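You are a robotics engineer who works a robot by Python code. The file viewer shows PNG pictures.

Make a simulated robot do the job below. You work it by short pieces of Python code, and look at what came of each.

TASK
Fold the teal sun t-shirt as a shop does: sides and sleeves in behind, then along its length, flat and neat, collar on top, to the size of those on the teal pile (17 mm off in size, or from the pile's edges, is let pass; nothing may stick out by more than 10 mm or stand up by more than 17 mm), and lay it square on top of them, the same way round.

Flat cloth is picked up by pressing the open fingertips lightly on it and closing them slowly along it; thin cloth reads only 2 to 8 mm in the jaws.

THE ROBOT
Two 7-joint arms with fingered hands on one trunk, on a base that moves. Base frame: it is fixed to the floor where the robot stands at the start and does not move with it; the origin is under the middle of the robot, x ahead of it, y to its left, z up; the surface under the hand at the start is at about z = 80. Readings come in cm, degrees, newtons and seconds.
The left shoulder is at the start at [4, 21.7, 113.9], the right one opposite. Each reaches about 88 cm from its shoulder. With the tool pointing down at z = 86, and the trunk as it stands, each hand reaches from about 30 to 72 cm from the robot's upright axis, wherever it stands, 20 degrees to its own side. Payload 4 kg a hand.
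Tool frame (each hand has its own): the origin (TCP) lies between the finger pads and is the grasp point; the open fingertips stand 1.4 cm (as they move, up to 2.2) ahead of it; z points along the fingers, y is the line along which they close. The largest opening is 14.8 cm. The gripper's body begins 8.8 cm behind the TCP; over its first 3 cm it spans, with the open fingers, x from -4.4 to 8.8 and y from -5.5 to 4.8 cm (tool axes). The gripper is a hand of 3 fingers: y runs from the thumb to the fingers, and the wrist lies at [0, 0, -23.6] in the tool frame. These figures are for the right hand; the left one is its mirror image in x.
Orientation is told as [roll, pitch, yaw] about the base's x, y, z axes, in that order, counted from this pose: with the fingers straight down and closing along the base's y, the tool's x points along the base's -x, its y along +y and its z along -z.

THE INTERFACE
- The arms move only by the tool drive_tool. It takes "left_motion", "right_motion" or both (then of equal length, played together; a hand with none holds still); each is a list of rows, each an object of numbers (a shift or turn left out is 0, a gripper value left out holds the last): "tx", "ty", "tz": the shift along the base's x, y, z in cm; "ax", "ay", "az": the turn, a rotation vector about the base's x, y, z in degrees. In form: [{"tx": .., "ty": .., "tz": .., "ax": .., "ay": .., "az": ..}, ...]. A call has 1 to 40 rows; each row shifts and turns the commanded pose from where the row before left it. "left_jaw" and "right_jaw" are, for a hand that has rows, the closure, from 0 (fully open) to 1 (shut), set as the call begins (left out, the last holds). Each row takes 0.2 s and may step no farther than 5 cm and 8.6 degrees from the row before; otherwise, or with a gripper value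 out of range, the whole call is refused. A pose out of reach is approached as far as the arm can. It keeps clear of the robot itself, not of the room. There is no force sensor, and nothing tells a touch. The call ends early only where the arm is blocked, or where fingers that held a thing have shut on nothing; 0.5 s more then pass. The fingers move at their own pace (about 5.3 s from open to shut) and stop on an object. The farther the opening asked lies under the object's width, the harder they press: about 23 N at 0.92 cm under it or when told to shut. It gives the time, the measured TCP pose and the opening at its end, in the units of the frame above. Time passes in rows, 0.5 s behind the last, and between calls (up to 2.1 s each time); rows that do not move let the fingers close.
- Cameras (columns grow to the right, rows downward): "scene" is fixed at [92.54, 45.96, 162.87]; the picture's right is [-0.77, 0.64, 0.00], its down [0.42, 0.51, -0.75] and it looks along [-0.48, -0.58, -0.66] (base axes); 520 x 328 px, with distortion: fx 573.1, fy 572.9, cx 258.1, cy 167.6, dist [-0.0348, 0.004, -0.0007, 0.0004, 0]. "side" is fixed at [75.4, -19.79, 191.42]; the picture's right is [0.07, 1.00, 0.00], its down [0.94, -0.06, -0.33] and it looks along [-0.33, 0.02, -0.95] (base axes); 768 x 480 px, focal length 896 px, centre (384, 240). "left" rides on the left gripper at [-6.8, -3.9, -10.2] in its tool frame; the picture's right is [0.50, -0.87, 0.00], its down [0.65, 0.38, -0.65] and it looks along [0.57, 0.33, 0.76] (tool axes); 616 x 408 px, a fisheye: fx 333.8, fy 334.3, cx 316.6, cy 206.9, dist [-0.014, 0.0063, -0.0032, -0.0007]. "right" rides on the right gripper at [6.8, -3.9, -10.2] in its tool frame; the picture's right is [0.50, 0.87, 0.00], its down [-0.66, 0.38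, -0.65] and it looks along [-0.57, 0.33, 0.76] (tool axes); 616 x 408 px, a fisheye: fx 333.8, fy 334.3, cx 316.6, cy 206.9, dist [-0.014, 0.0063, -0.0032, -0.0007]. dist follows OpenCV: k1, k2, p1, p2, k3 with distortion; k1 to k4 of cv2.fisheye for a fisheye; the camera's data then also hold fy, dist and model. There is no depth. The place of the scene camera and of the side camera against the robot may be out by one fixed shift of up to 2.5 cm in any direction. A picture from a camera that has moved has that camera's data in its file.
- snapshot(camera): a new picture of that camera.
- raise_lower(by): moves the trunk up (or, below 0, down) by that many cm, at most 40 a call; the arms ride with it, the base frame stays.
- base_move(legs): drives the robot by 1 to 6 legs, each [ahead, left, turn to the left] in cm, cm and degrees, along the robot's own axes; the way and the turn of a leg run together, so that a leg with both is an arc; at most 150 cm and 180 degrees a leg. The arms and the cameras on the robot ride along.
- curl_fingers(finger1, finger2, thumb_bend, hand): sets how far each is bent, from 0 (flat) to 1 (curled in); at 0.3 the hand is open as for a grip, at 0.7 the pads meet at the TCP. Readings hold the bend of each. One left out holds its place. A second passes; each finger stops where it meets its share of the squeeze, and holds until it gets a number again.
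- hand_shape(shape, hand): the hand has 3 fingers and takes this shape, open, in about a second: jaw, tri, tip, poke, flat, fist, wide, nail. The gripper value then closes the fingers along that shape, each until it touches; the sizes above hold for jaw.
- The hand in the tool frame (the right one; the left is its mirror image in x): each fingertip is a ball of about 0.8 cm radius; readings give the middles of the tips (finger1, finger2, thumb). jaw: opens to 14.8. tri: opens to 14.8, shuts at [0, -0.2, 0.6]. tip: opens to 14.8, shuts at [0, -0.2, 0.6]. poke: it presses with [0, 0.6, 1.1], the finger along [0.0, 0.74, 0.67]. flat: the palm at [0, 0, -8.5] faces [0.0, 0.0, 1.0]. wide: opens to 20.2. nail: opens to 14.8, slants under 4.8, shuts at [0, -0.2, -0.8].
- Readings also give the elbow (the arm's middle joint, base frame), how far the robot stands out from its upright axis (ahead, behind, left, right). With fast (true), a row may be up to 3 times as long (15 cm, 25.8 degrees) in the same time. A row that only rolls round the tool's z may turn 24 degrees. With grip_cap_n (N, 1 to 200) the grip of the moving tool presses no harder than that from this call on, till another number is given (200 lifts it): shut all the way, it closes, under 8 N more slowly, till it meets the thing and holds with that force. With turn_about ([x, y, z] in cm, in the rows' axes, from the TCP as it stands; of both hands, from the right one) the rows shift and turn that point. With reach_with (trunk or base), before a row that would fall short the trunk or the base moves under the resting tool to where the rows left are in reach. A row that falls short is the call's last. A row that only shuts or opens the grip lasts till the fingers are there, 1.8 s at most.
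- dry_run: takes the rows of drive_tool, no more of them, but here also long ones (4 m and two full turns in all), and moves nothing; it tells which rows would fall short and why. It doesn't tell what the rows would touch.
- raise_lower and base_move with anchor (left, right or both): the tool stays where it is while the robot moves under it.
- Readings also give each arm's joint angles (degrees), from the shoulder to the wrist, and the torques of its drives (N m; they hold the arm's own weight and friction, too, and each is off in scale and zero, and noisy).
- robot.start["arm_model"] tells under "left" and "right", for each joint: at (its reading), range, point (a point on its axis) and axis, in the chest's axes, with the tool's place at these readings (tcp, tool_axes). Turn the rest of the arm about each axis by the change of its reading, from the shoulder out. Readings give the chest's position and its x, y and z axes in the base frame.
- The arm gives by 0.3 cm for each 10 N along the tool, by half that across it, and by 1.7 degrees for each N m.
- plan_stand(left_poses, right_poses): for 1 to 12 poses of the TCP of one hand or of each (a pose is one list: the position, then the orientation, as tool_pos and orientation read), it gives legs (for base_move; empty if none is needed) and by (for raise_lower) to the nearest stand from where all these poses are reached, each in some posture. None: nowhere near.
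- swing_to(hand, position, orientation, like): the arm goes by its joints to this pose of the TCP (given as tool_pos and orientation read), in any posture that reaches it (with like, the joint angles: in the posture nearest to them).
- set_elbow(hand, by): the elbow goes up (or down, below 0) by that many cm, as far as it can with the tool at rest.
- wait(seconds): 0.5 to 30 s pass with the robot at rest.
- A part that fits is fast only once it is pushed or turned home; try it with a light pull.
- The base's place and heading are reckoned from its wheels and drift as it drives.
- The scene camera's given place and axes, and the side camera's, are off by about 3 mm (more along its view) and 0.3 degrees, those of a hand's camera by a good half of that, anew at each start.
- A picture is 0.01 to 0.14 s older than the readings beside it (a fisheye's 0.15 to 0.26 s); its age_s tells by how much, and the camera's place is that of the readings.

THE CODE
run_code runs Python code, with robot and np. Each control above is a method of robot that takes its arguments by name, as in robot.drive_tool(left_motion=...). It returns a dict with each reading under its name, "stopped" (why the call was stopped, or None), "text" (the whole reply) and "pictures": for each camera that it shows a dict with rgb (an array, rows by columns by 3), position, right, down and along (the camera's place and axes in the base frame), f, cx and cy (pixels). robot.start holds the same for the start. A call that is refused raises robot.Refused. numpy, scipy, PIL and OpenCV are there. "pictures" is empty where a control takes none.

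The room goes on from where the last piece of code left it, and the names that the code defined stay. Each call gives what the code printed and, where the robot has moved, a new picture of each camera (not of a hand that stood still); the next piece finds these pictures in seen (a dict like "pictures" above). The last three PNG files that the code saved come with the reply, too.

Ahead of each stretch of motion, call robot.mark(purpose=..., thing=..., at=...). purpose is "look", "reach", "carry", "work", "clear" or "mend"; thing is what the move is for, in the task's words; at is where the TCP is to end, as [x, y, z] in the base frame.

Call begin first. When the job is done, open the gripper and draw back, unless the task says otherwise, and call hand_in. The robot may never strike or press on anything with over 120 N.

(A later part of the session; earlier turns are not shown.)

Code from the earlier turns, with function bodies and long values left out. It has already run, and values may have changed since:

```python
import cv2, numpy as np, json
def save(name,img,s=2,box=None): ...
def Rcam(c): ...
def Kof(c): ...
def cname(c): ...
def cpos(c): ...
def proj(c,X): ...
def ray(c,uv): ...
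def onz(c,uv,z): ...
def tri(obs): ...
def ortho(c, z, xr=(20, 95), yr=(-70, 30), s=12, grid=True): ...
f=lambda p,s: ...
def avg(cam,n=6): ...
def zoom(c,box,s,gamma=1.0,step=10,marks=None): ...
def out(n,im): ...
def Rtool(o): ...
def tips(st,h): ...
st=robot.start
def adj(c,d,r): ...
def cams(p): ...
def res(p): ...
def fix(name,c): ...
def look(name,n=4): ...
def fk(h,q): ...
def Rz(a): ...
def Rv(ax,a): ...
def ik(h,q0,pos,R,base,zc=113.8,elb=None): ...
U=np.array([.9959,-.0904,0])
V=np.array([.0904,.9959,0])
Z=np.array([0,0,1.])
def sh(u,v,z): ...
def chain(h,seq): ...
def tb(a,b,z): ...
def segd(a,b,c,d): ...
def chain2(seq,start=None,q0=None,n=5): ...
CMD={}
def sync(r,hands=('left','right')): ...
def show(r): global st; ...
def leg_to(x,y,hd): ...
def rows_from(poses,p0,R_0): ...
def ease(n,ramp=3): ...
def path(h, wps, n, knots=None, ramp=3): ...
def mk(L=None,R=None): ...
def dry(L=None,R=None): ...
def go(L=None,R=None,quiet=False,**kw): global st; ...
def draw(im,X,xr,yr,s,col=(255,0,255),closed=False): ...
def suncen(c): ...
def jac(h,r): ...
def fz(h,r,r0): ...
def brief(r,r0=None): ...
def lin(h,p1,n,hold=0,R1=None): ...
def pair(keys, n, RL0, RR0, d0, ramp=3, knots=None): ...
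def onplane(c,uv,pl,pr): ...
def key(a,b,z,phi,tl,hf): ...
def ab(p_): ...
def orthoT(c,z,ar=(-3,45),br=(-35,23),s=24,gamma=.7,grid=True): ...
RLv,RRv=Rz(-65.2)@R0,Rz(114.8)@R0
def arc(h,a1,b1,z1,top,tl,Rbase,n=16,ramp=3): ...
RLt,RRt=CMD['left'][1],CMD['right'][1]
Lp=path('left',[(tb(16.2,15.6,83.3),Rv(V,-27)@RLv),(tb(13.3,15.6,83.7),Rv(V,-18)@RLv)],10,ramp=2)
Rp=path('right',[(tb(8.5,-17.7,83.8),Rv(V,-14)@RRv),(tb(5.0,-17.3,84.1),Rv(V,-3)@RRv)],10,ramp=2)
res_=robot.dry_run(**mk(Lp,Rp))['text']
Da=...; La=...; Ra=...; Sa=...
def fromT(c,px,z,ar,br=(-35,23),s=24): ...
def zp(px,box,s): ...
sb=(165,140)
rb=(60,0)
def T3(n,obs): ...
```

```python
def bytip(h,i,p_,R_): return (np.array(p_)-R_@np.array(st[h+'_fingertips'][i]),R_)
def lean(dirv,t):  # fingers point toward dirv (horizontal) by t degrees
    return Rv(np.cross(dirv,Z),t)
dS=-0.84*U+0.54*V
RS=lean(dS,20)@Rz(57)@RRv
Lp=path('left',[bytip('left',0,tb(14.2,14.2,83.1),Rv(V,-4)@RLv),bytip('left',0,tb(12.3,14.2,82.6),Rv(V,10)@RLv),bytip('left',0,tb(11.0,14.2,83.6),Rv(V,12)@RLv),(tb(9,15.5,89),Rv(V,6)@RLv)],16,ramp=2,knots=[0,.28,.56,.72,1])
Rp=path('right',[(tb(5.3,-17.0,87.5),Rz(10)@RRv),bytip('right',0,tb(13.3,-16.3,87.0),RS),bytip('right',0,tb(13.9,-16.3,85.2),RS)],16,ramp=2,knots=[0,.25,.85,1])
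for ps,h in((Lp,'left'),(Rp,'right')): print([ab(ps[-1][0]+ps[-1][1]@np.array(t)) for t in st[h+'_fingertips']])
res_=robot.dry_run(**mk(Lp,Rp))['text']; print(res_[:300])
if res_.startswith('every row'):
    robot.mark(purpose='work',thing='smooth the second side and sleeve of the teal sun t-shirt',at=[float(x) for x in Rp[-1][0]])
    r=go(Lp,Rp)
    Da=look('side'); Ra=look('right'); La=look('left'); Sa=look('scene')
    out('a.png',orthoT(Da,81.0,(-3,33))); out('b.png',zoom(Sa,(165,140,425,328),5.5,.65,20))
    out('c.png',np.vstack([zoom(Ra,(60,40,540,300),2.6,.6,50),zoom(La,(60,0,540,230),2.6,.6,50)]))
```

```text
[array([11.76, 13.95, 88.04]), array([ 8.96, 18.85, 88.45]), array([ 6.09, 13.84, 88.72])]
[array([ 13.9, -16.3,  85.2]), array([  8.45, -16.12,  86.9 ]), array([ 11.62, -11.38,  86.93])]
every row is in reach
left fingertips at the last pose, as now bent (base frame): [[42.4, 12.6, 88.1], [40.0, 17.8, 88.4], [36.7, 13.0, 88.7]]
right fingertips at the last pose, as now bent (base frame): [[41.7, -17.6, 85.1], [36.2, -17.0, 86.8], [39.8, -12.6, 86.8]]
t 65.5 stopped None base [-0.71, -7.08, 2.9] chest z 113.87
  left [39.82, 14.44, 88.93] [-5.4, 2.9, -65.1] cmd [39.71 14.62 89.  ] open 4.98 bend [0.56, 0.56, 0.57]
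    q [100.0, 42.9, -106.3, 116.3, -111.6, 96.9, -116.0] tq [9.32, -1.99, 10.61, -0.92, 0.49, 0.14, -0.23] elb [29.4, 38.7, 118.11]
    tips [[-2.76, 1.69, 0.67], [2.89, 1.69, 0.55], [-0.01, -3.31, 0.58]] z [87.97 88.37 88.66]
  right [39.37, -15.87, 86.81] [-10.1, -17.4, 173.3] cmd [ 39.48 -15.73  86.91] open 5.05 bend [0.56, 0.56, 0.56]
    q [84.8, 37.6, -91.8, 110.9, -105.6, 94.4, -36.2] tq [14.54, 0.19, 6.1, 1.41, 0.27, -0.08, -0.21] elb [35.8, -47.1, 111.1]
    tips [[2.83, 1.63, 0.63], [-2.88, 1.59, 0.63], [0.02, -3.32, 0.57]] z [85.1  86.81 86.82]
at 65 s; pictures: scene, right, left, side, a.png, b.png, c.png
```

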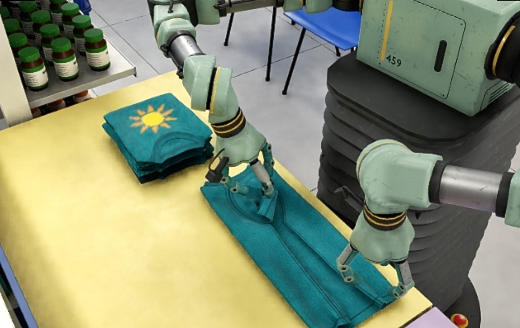

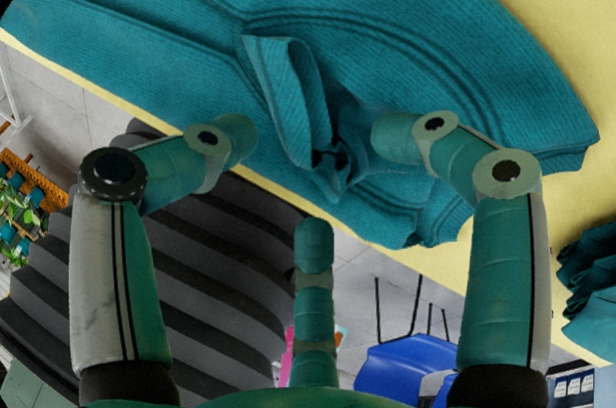

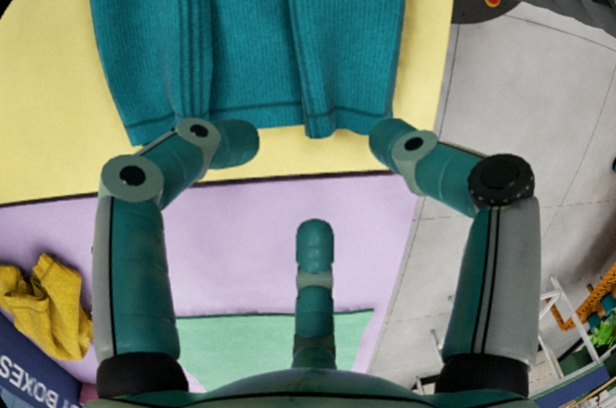

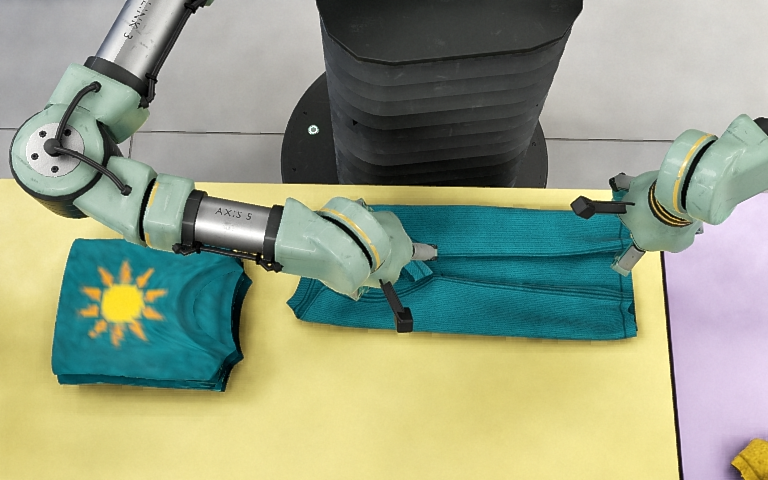

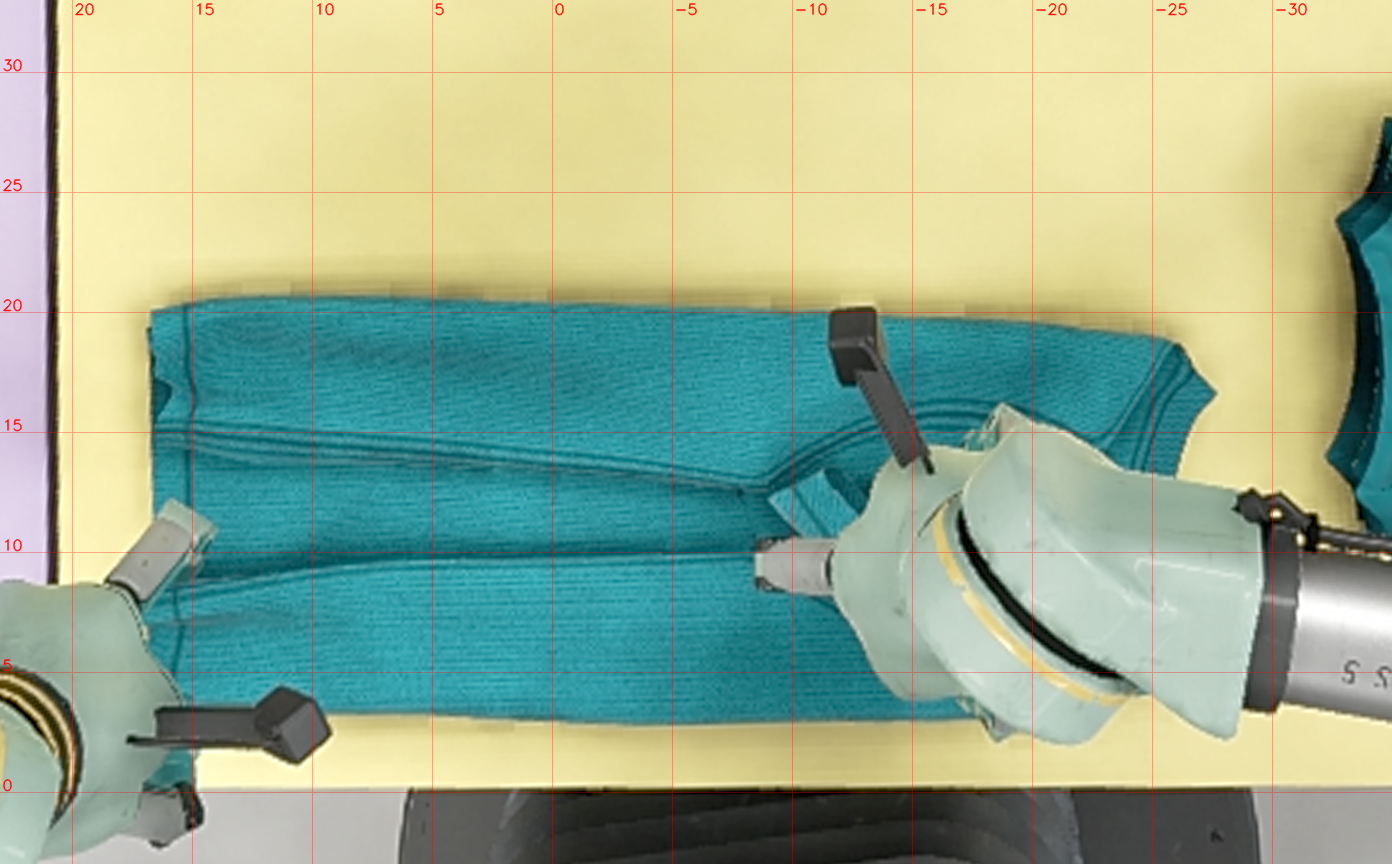

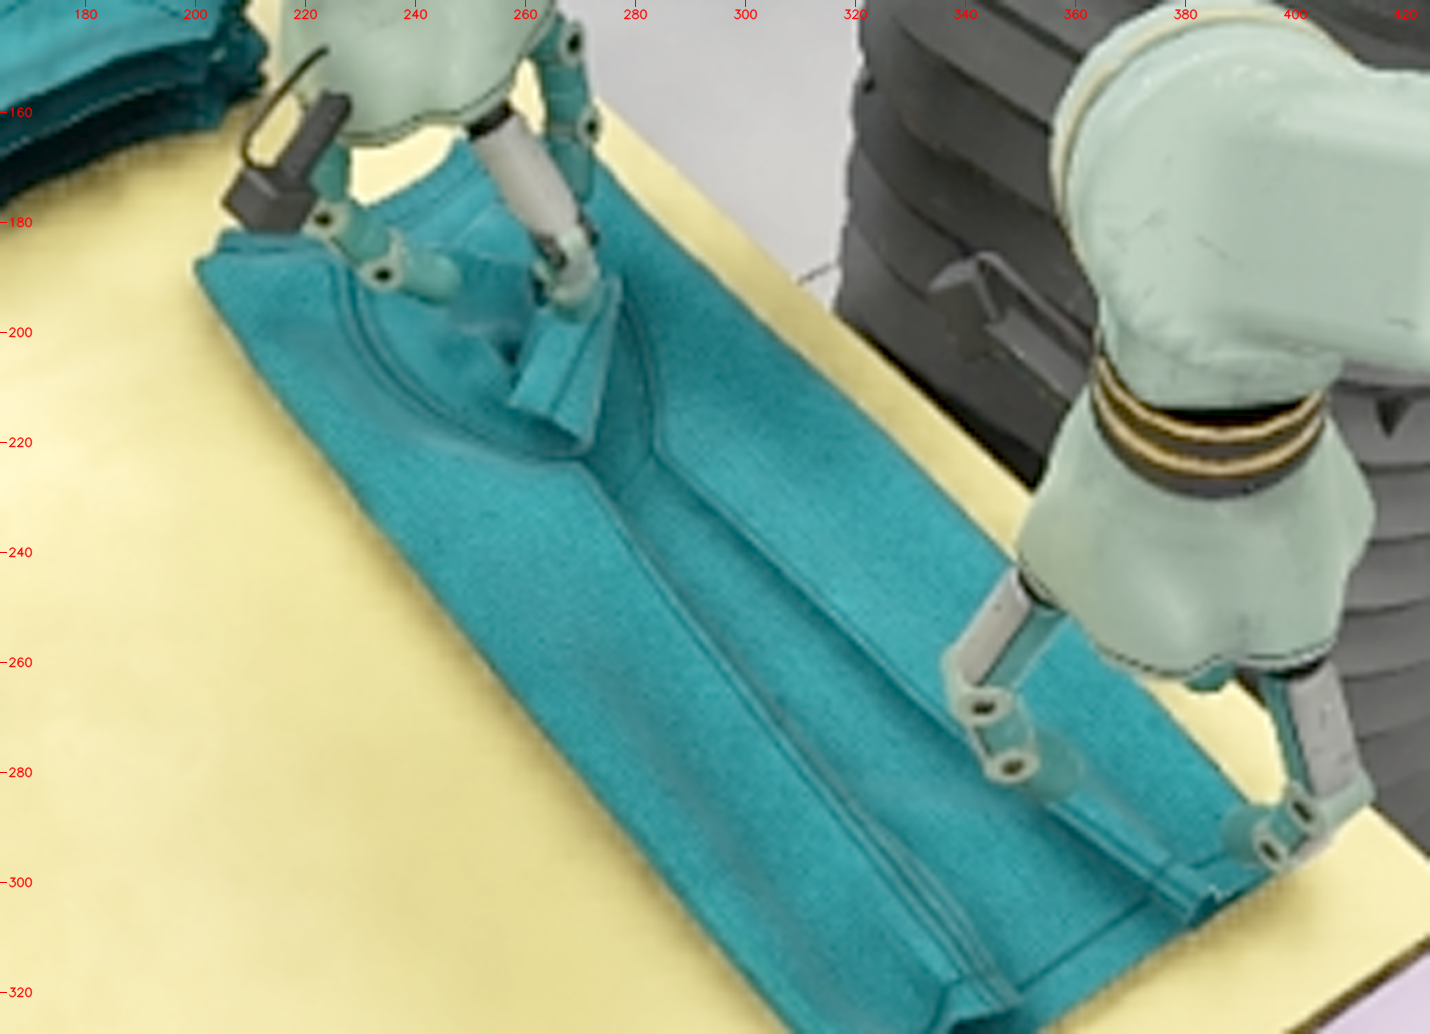

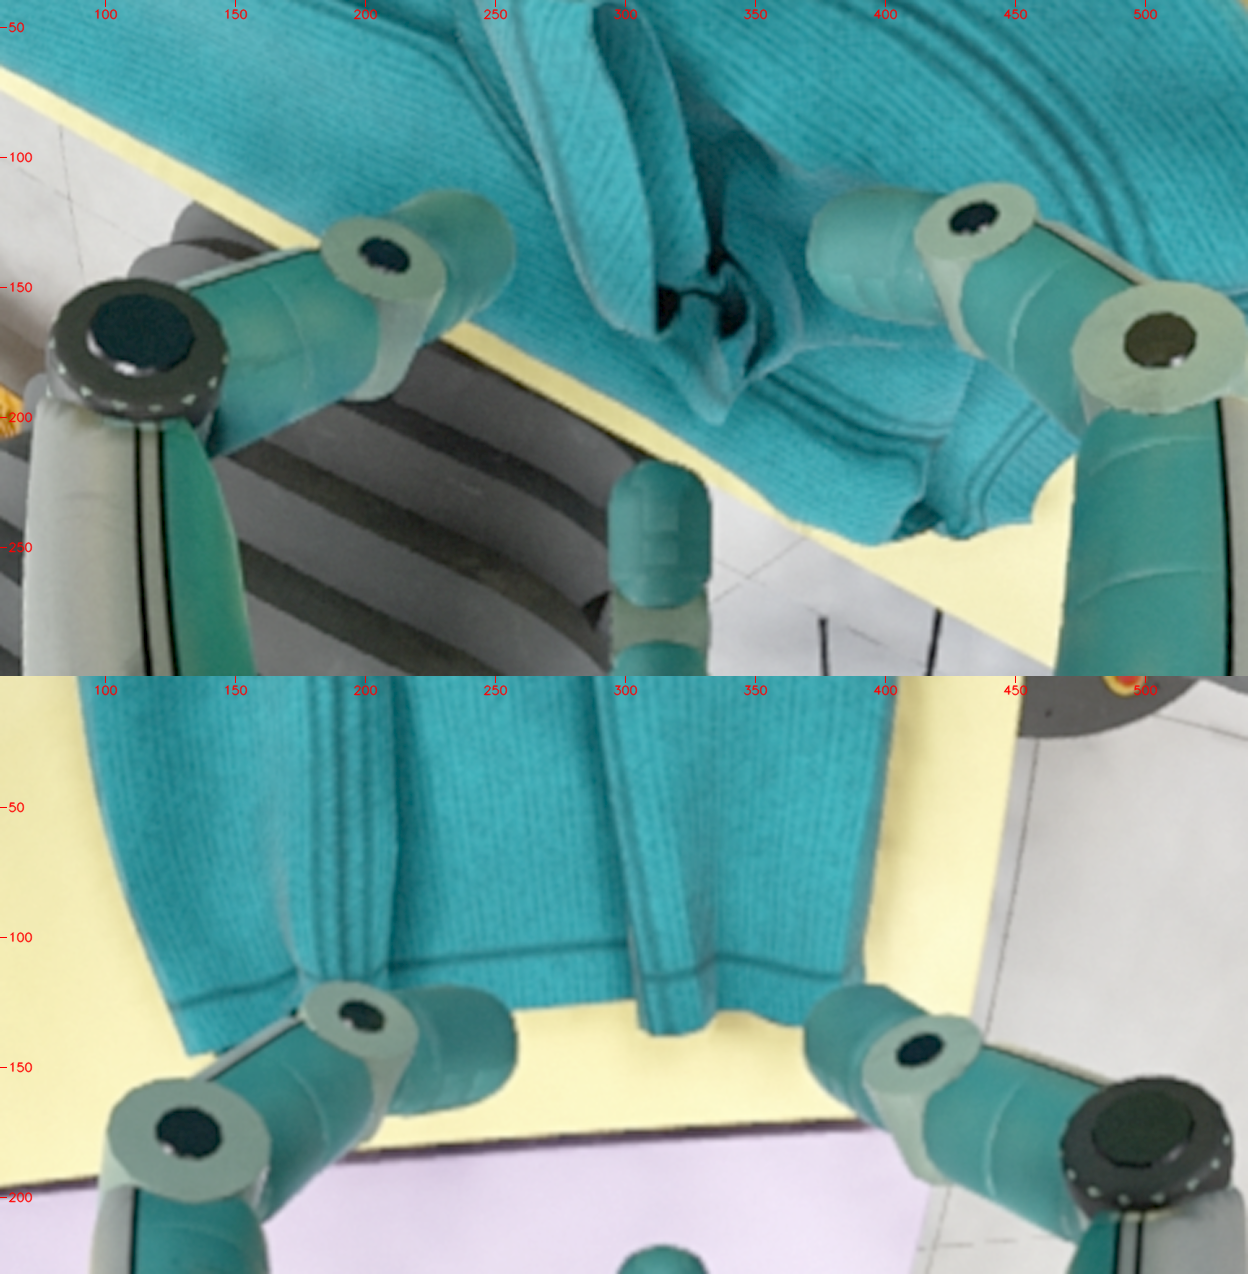

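```python
Rp=path('right',[bytip('right',0,tb(13.4,-15.7,82.9),RS),bytip('right',0,tb(10.5,-13.5,82.8),RS),bytip('right',0,tb(6.3,-10.9,83.0),RS),bytip('right',0,tb(4.8,-10.0,85.0),RS),bytip('right',0,tb(5.0,-9.0,88.5),RS)],18,ramp=2,knots=[0,.16,.4,.72,.86,1])
res_=robot.dry_run(**mk(None,Rp))['text']; print(res_[:300])
if res_.startswith('every row'):
    robot.mark(purpose='work',thing='smooth the second sleeve of the teal sun t-shirt',at=[float(x) for x in Rp[-1][0]])
    r=go(None,Rp)
    Da=look('side'); Ra=look('right'); La=look('left'); Sa=look('scene')
    out('a.png',orthoT(Da,81.0,(-3,33))); out('b.png',zoom(Sa,(165,140,425,328),5.5,.65,20))
    out('c.png',zoom(Ra,(160,0,616,260),3,.6,50))
```

```text
every row is in reach
right fingertips at the last pose, as now bent (base frame): [[33.5, -9.6, 88.4], [28.0, -8.9, 90.1], [31.5, -4.5, 90.1]]
t 69.4 stopped None base [-0.71, -7.08, 2.9] chest z 113.87
  left [39.81, 14.48, 88.91] [-5.4, 2.9, -65.1] cmd [39.71 14.62 89.  ] open 4.98 bend [0.56, 0.56, 0.57]
    q [100.0, 42.8, -106.3, 116.3, -111.5, 96.9, -116.0] tq [9.04, -1.5, 10.51, -0.6, 0.38, 0.1, -0.18] elb [29.4, 38.7, 118.11]
    tips [[-2.76, 1.69, 0.67], [2.89, 1.69, 0.55], [-0.01, -3.31, 0.58]] z [87.95 88.35 88.64]
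  right [31.16, -7.78, 90.04] [-10.1, -17.3, 173.3] cmd [31.27 -7.65 90.21] open 5.05 bend [0.56, 0.56, 0.56]
    q [84.5, 26.6, -86.5, 123.7, -108.5, 94.4, -11.4] tq [14.81, -0.33, 6.12, 0.67, 0.34, -0.06, -0.28] elb [38.7, -40.6, 110.9]
    tips [[2.83, 1.63, 0.63], [-2.88, 1.59, 0.63], [0.02, -3.32, 0.57]] z [88.33 90.04 90.05]
at 69 s; pictures: scene, right, side, a.png, b.png, c.png
```

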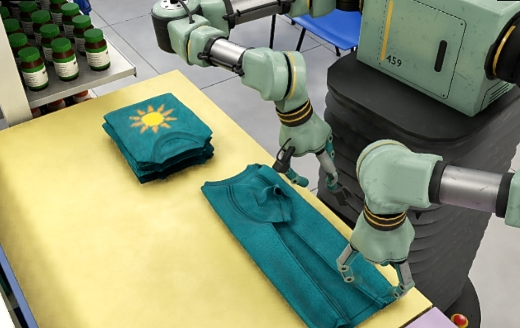

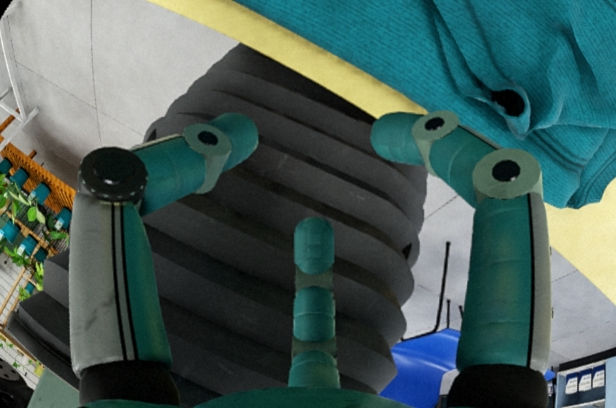

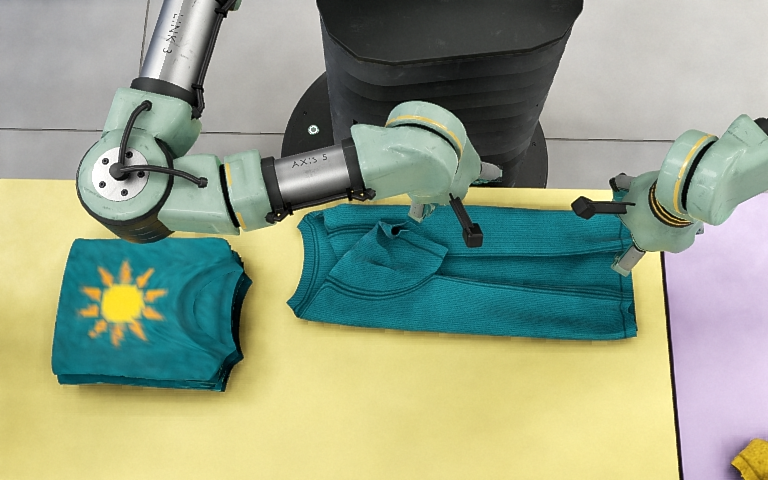

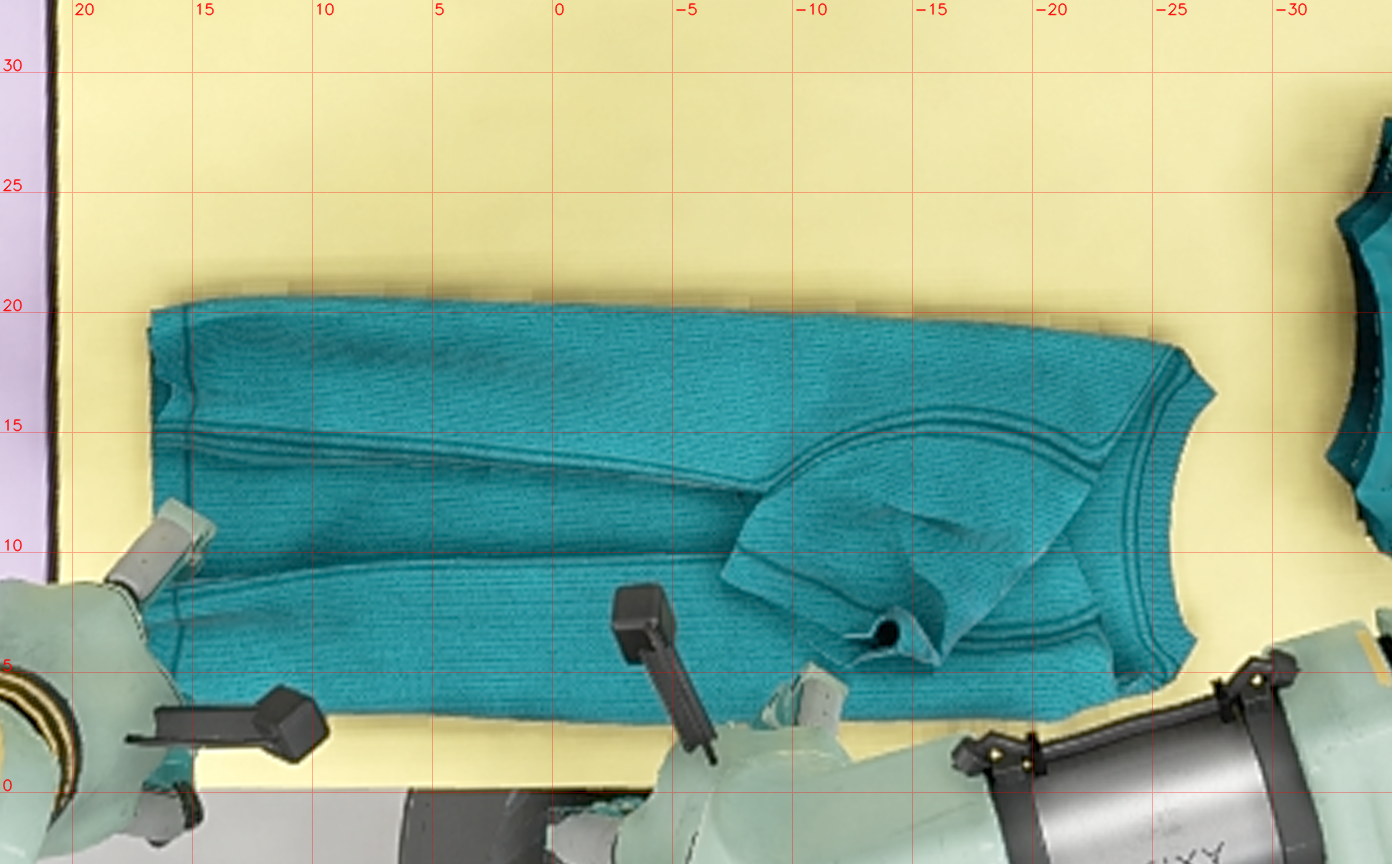

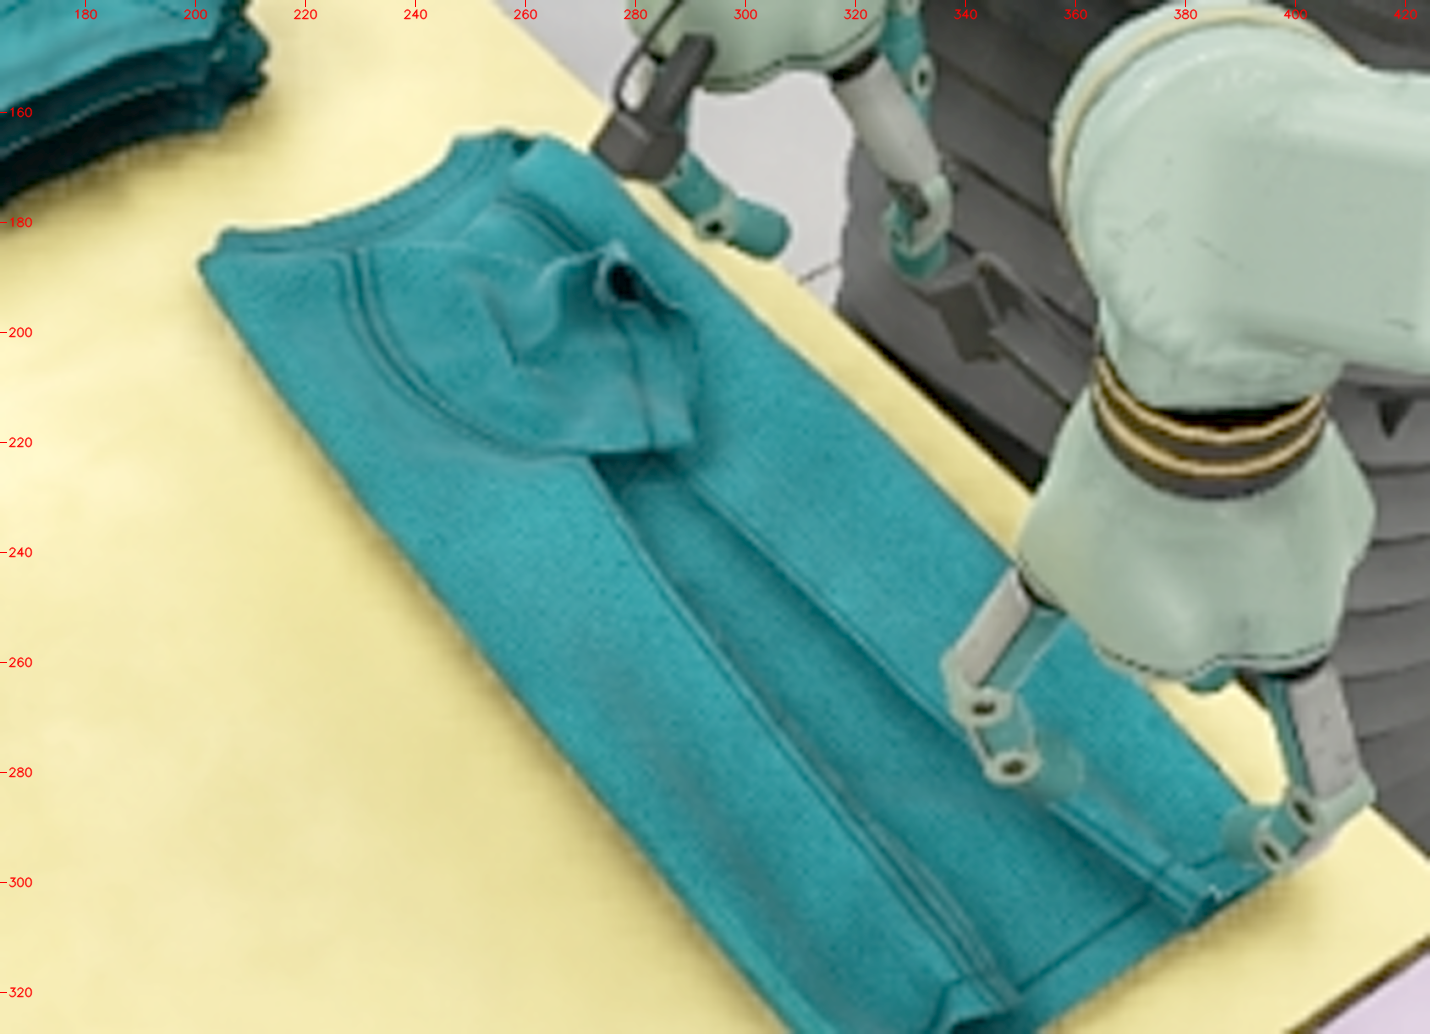

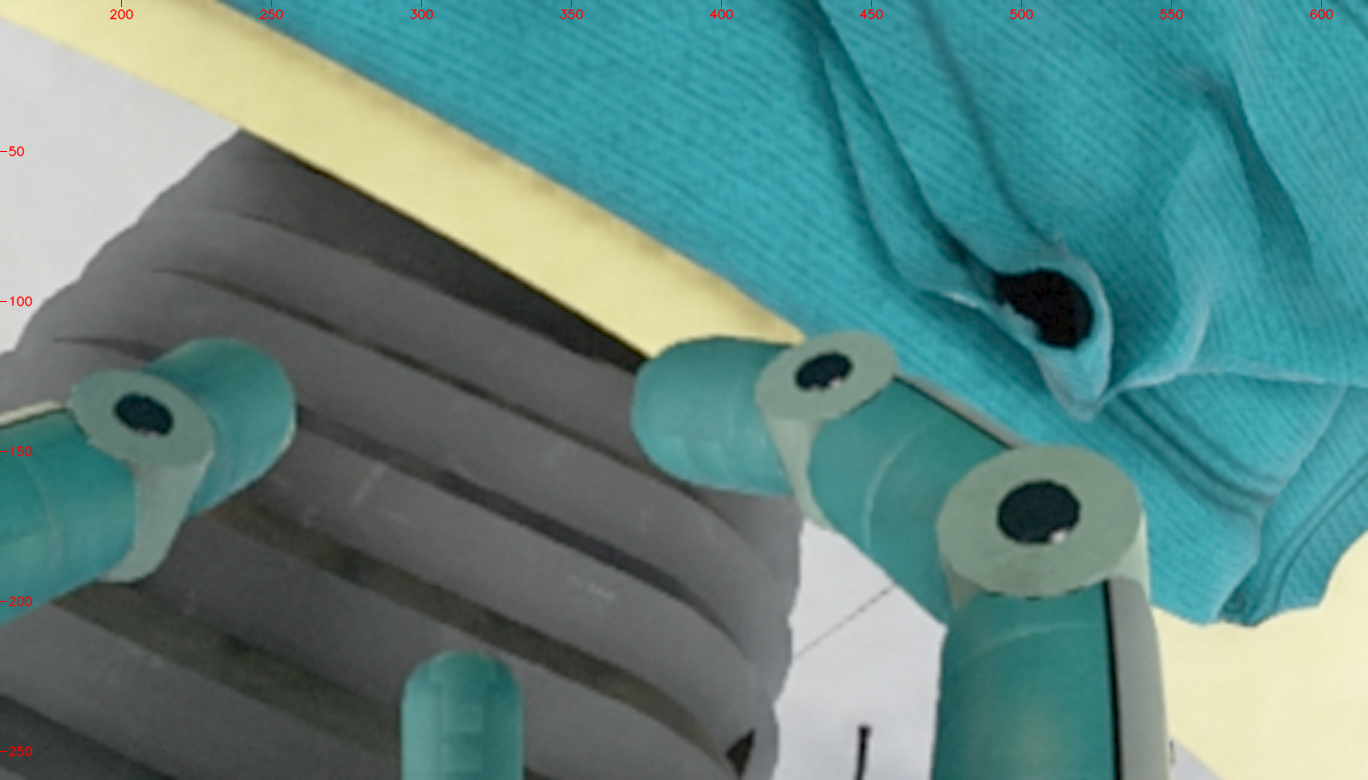

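```python
rb=(160,0)
T3('tip',[(Da,fromT(Da,(940,665),81,(-3,33))),(Sa,zp((618,240),sb,5.5)),(Ra,zp((1085,417),rb,3))])
T3('hole',[(Da,fromT(Da,(887,632),81,(-3,33))),(Sa,zp((622,280),sb,5.5)),(Ra,zp((1050,308),rb,3))])
T3('low corner',[(Da,fromT(Da,(721,574),81,(-3,33))),(Sa,zp((693,445),sb,5.5))])
T3('hem A flap',[(La,zp((650,1033-676),(60,0),2.6)),(Sa,zp((1192,925),sb,5.5))])
out('a.png',np.hstack([zoom(Da,(340,195,460,305),7,.6),zoom(Sa,(235,165,305,235),11,.6)]))
out('b.png',np.hstack([zoom(Da,(560,195,660,355),5,.6),zoom(Sa,(320,248,410,328),10,.6)]))
```

```text
tip [  6.24 -16.13  83.29] [0.11, 0.01, 0.12]
hole [  7.57 -13.95  83.61] [0.03, 0.09, 0.11]
low corner [ 9.47 -7.12 82.17] [0.01, 0.01]
hem A flap [ 8.8  17.16 81.81] [0.06, 0.06]
at 69 s; pictures: a.png, b.png
```

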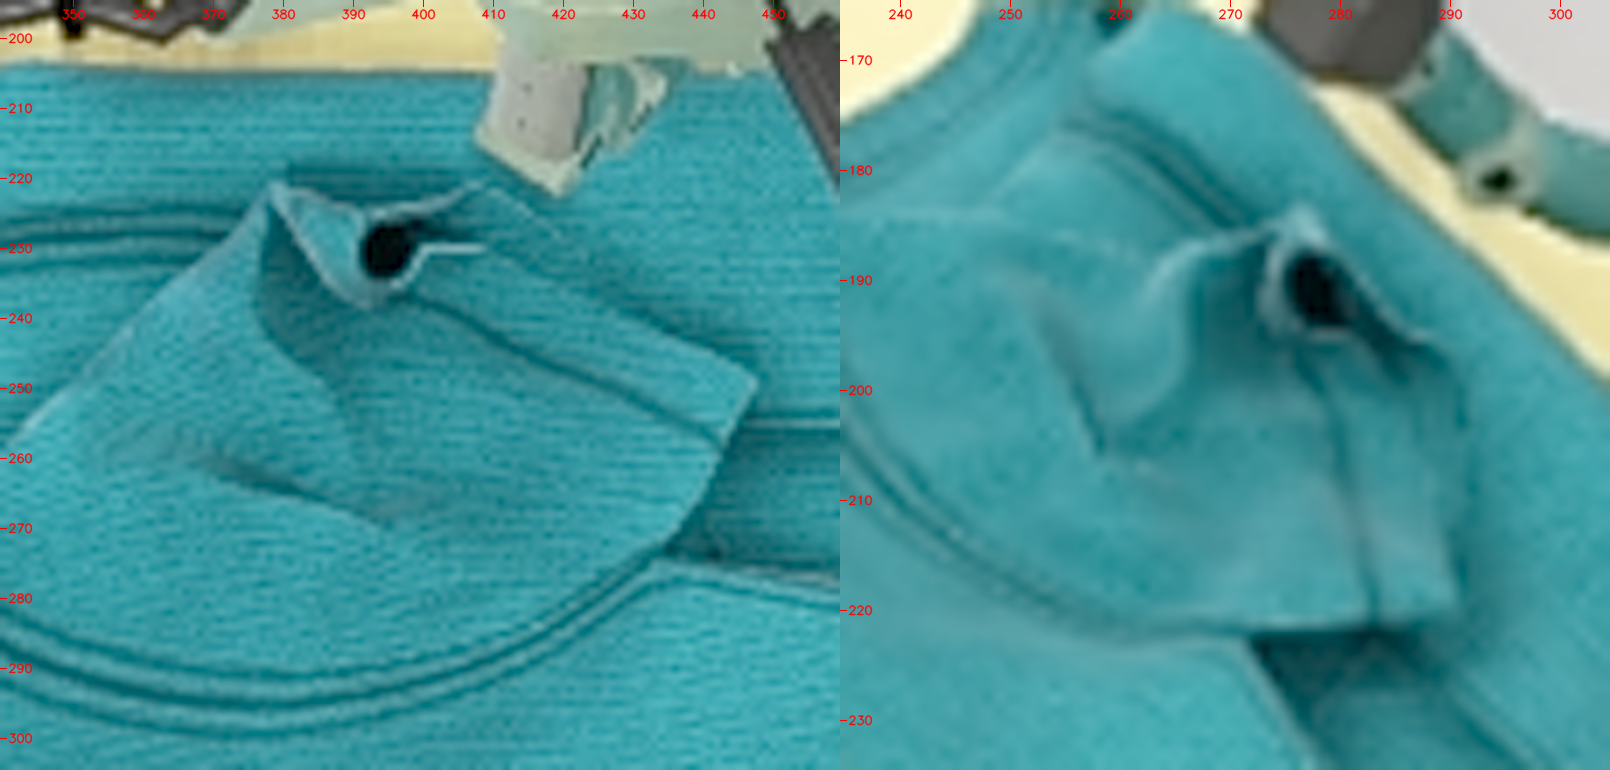

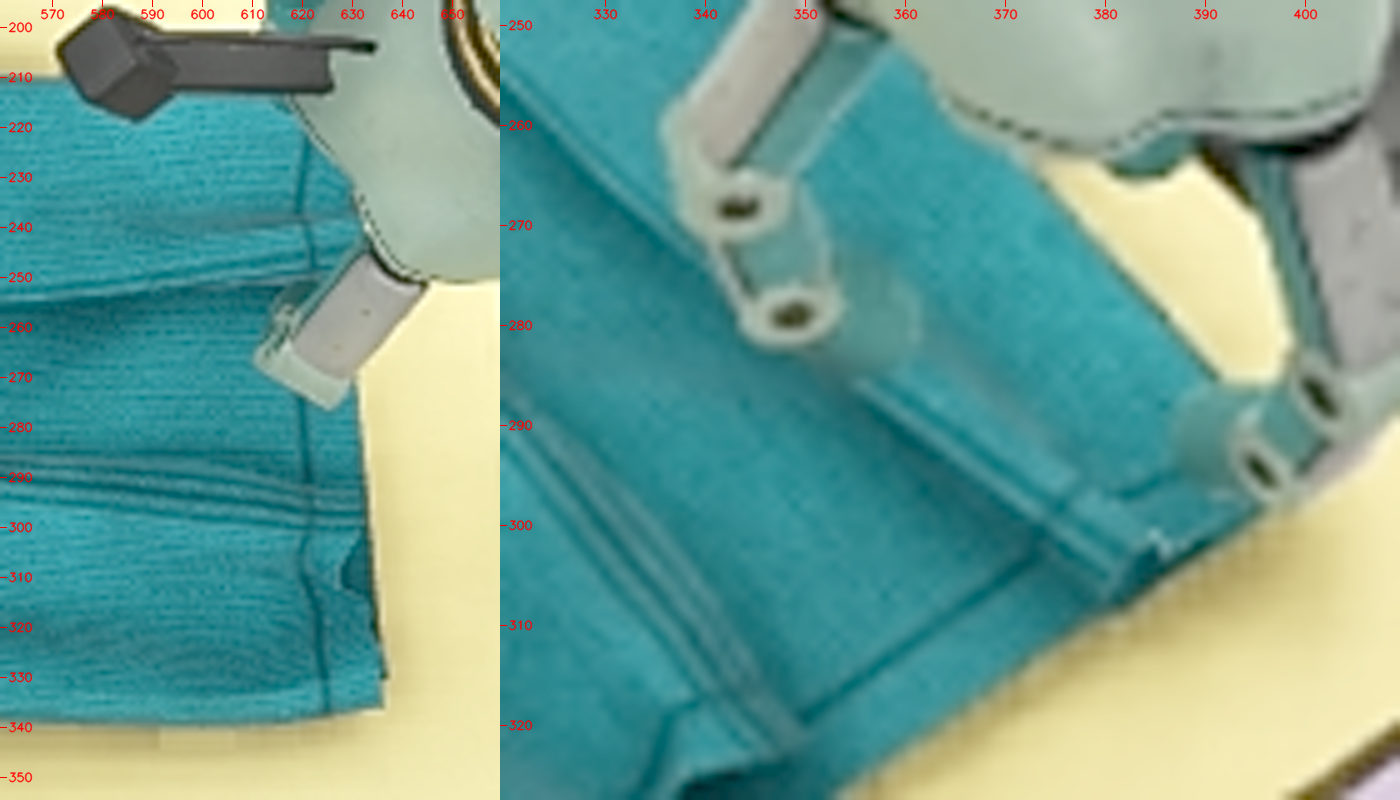

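```python
Rp=path('right',[bytip('right',0,tb(10.0,-14.8,87.0),RS),bytip('right',0,tb(10.4,-15.4,83.1),RS),bytip('right',0,tb(7.8,-14.9,82.4),RS),bytip('right',0,tb(5.4,-14.7,82.0),RS),bytip('right',0,tb(5.2,-14.5,84.5),RS),bytip('right',0,tb(5.5,-10.5,90),RS)],22,ramp=2,knots=[0,.17,.34,.52,.7,.83,1])
res_=robot.dry_run(**mk(None,Rp))['text']; print(res_[:300])
if res_.startswith('every row'):
    robot.mark(purpose='work',thing='smooth the second sleeve of the teal sun t-shirt',at=[float(x) for x in Rp[-1][0]])
    r=go(None,Rp)
    Da=look('side'); Ra=look('right'); Sa=look('scene')
    out('a.png',orthoT(Da,81.0,(-3,33))); out('b.png',np.hstack([zoom(Da,(340,195,460,305),7,.6),zoom(Sa,(235,165,305,235),11,.6)]))
    out('c.png',zoom(Ra,(160,0,616,260),3,.6,50))
```

```text
every row is in reach
right fingertips at the last pose, as now bent (base frame): [[33.8, -11.1, 89.9], [28.3, -10.5, 91.6], [31.9, -6.0, 91.6]]
t 74.2 stopped None base [-0.71, -7.08, 2.9] chest z 113.87
  left [39.81, 14.48, 88.91] [-5.4, 2.9, -65.1] cmd [39.71 14.62 89.  ] open 4.98 bend [0.56, 0.56, 0.57]
    q [100.0, 42.8, -106.3, 116.3, -111.5, 96.9, -116.0] tq [8.81, -1.09, 10.41, -0.62, 0.37, 0.08, -0.19] elb [29.4, 38.7, 118.11]
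    tips [[-2.76, 1.69, 0.67], [2.89, 1.69, 0.55], [-0.01, -3.31, 0.58]] z [87.95 88.35 88.64]
  right [31.52, -9.31, 91.57] [-10.1, -17.3, 173.2] cmd [31.64 -9.19 91.71] open 5.05 bend [0.56, 0.56, 0.56]
    q [86.2, 29.1, -85.3, 124.4, -106.4, 95.9, -13.5] tq [14.44, 0.03, 6.36, 0.26, 0.41, -0.14, -0.25] elb [38.2, -42.2, 112.0]
    tips [[2.83, 1.63, 0.63], [-2.88, 1.59, 0.63], [0.02, -3.32, 0.57]] z [89.86 91.57 91.58]
at 74 s; pictures: scene, right, side, a.png, b.png, c.png
```

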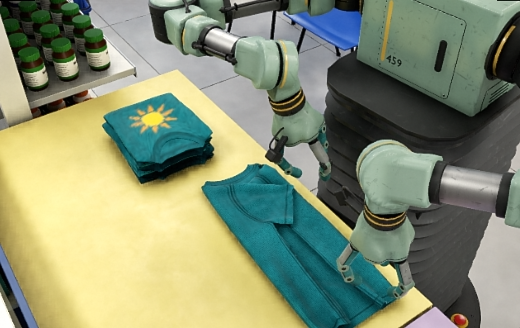

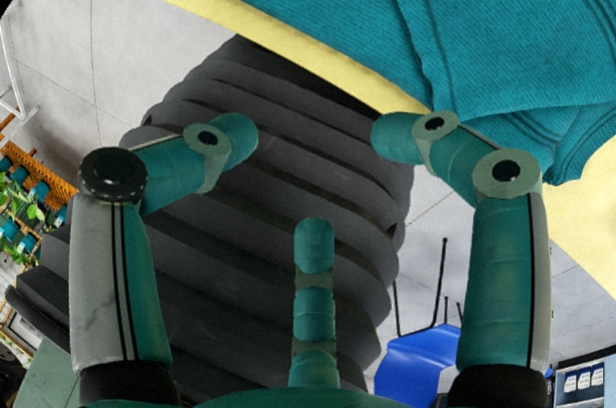

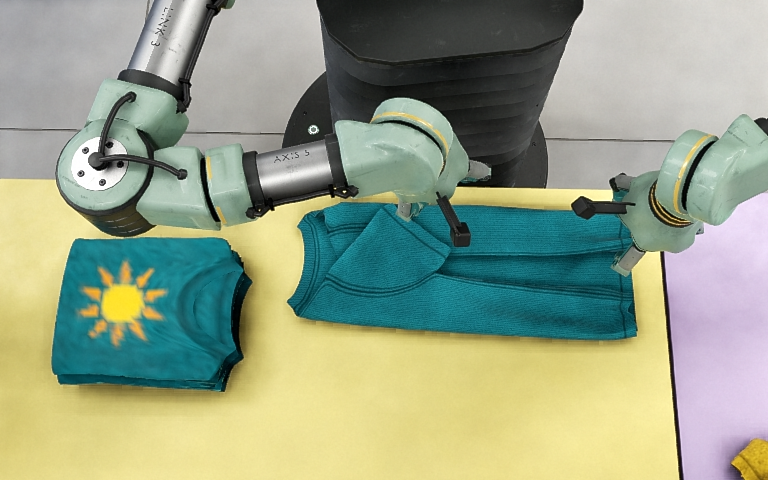

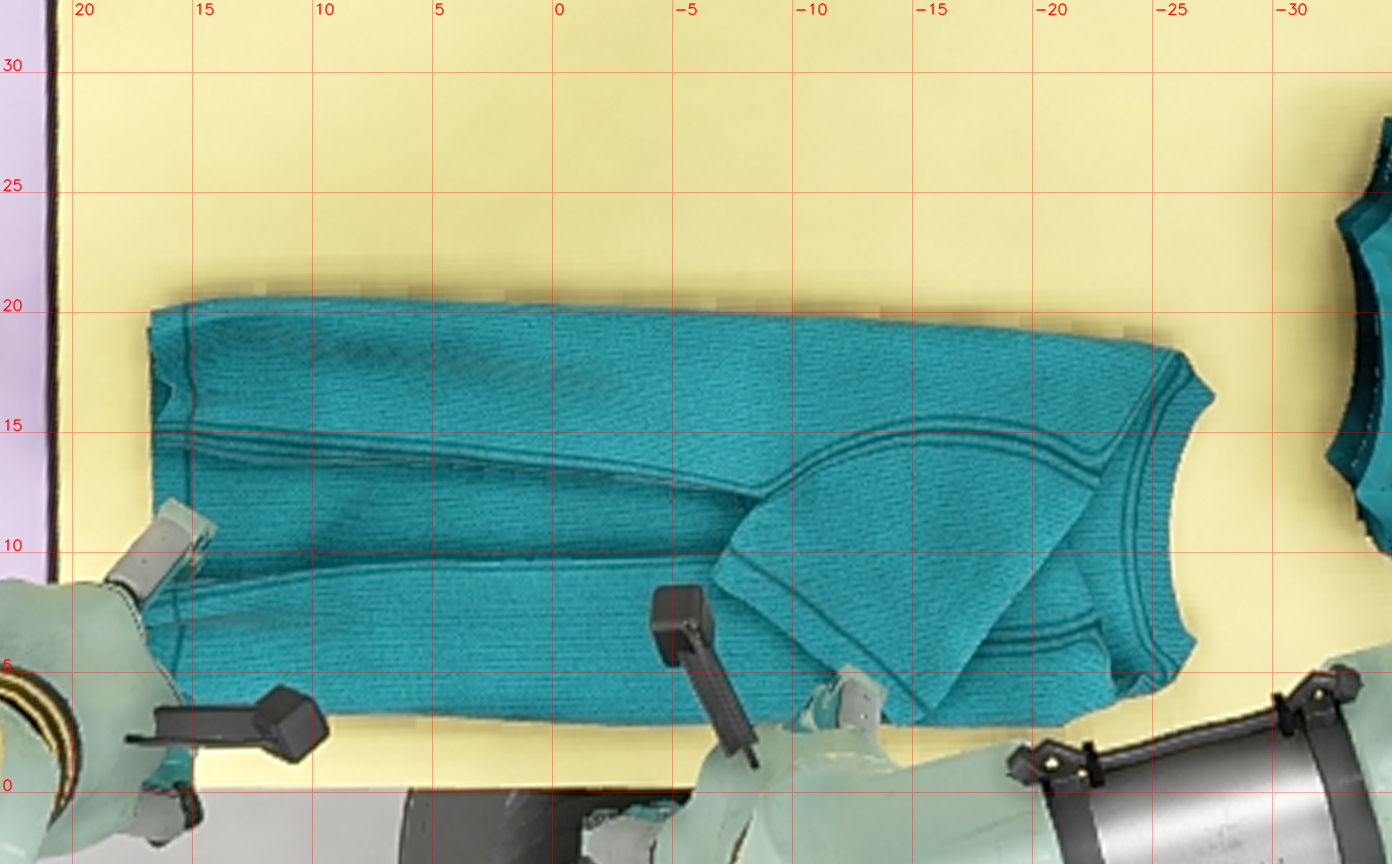

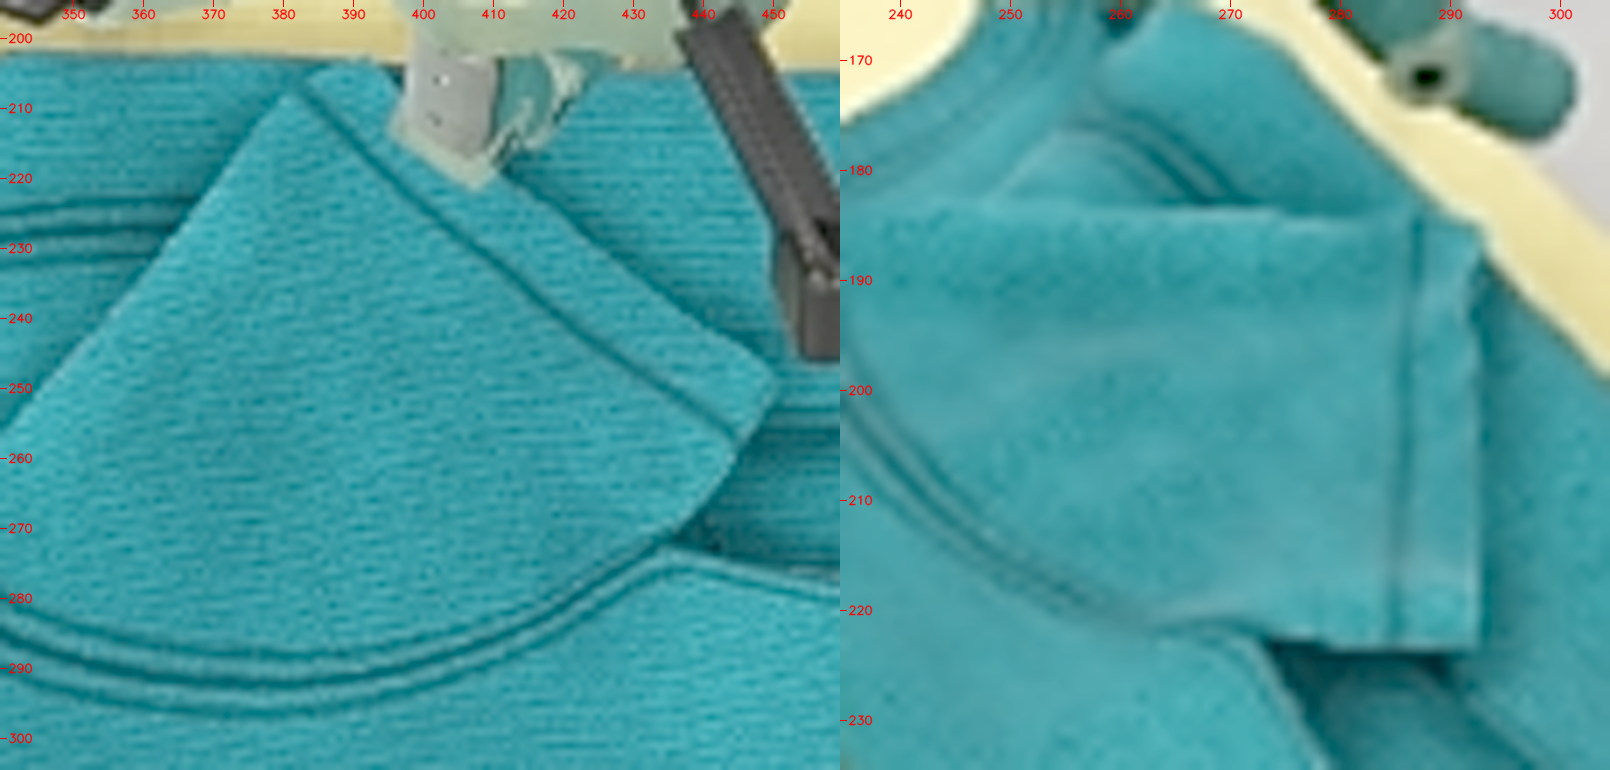

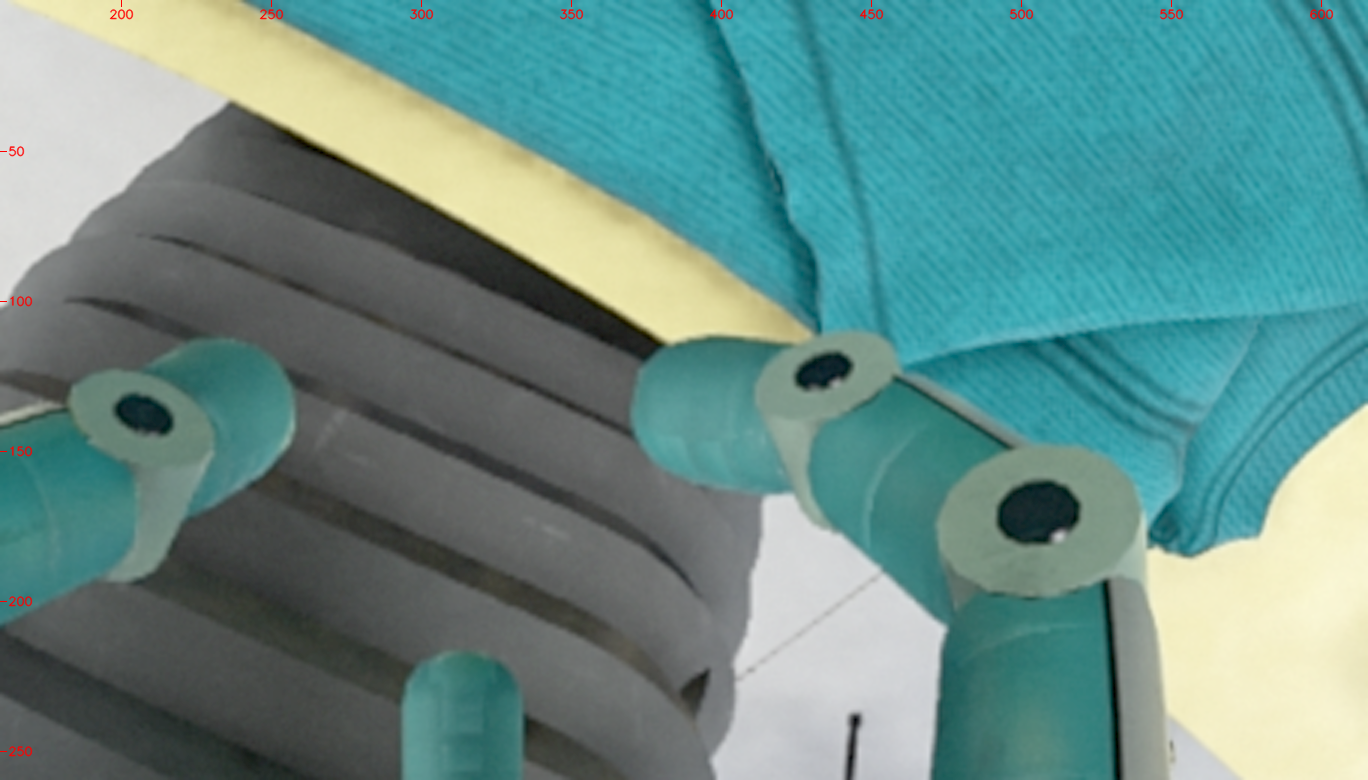

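```python
RP=lean(V,18)@Rz(60)@RRv
def chordpose(mid,R_,op,i,j,h='right'):
    r_=(op+1.6)/2; loc={'right':[[.866,.5],[-.866,.5],[0,-1]],'left':[[-.866,.5],[.866,.5],[0,-1]]}[h]
    m=np.r_[r_*(np.array(loc[i])+np.array(loc[j]))/2,.6]; return (np.array(mid)-R_@m,R_)
def clo(op): return 1-op/14.8
r0=st
Rp=path('right',[chordpose(tb(10.2,-20.8,86.5),RP,8.1,0,2),chordpose(tb(10.4,-21.8,83),RP,8.1,0,2),chordpose(tb(10.4,-21.8,81.2),RP,8.1,0,2)],13,ramp=3,knots=[0,.55,.82,1])
res_=robot.dry_run(**mk(None,Rp))['text']; print(res_[:300])
if res_.startswith('every row'):
    robot.mark(purpose='reach',thing='folded shoulders of the teal sun t-shirt',at=[float(x) for x in Rp[-1][0]])
    r=go(None,Rp,right_jaw=clo(8.1),quiet=True); brief(r,r0); print([ab(x) for x in tips(r,'right')])
    Ra=look('right'); Sa=look('scene')
    out('b.png',zoom(Sa,(165,120,345,260),7,.65,20))
```

```text
every row is in reach
right fingertips at the last pose, as now bent (base frame): [[38.2, -25.5, 80.2], [32.4, -25.0, 80.2], [35.7, -20.6, 81.7]]
  left [39.75, 14.42, 88.93] cmd z 89.00 [-5.4, 2.9, -65.1] open 4.98 tipz [0.67 0.55 0.58] F [ 0.16  1.25 -0.21]
  right [35.49, -24.14, 82.17] cmd z 81.40 [-17.4, 0.1, 174.8] open 7.97 tipz [0.51 0.52 0.65] F [ 2.98 -0.58 24.15]
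[array([ 12.39, -25.42,  81.04]), array([  4.01, -25.38,  81.02]), array([  8.3 , -18.67,  83.  ])]
at 77 s; pictures: scene, right, side, b.png
```

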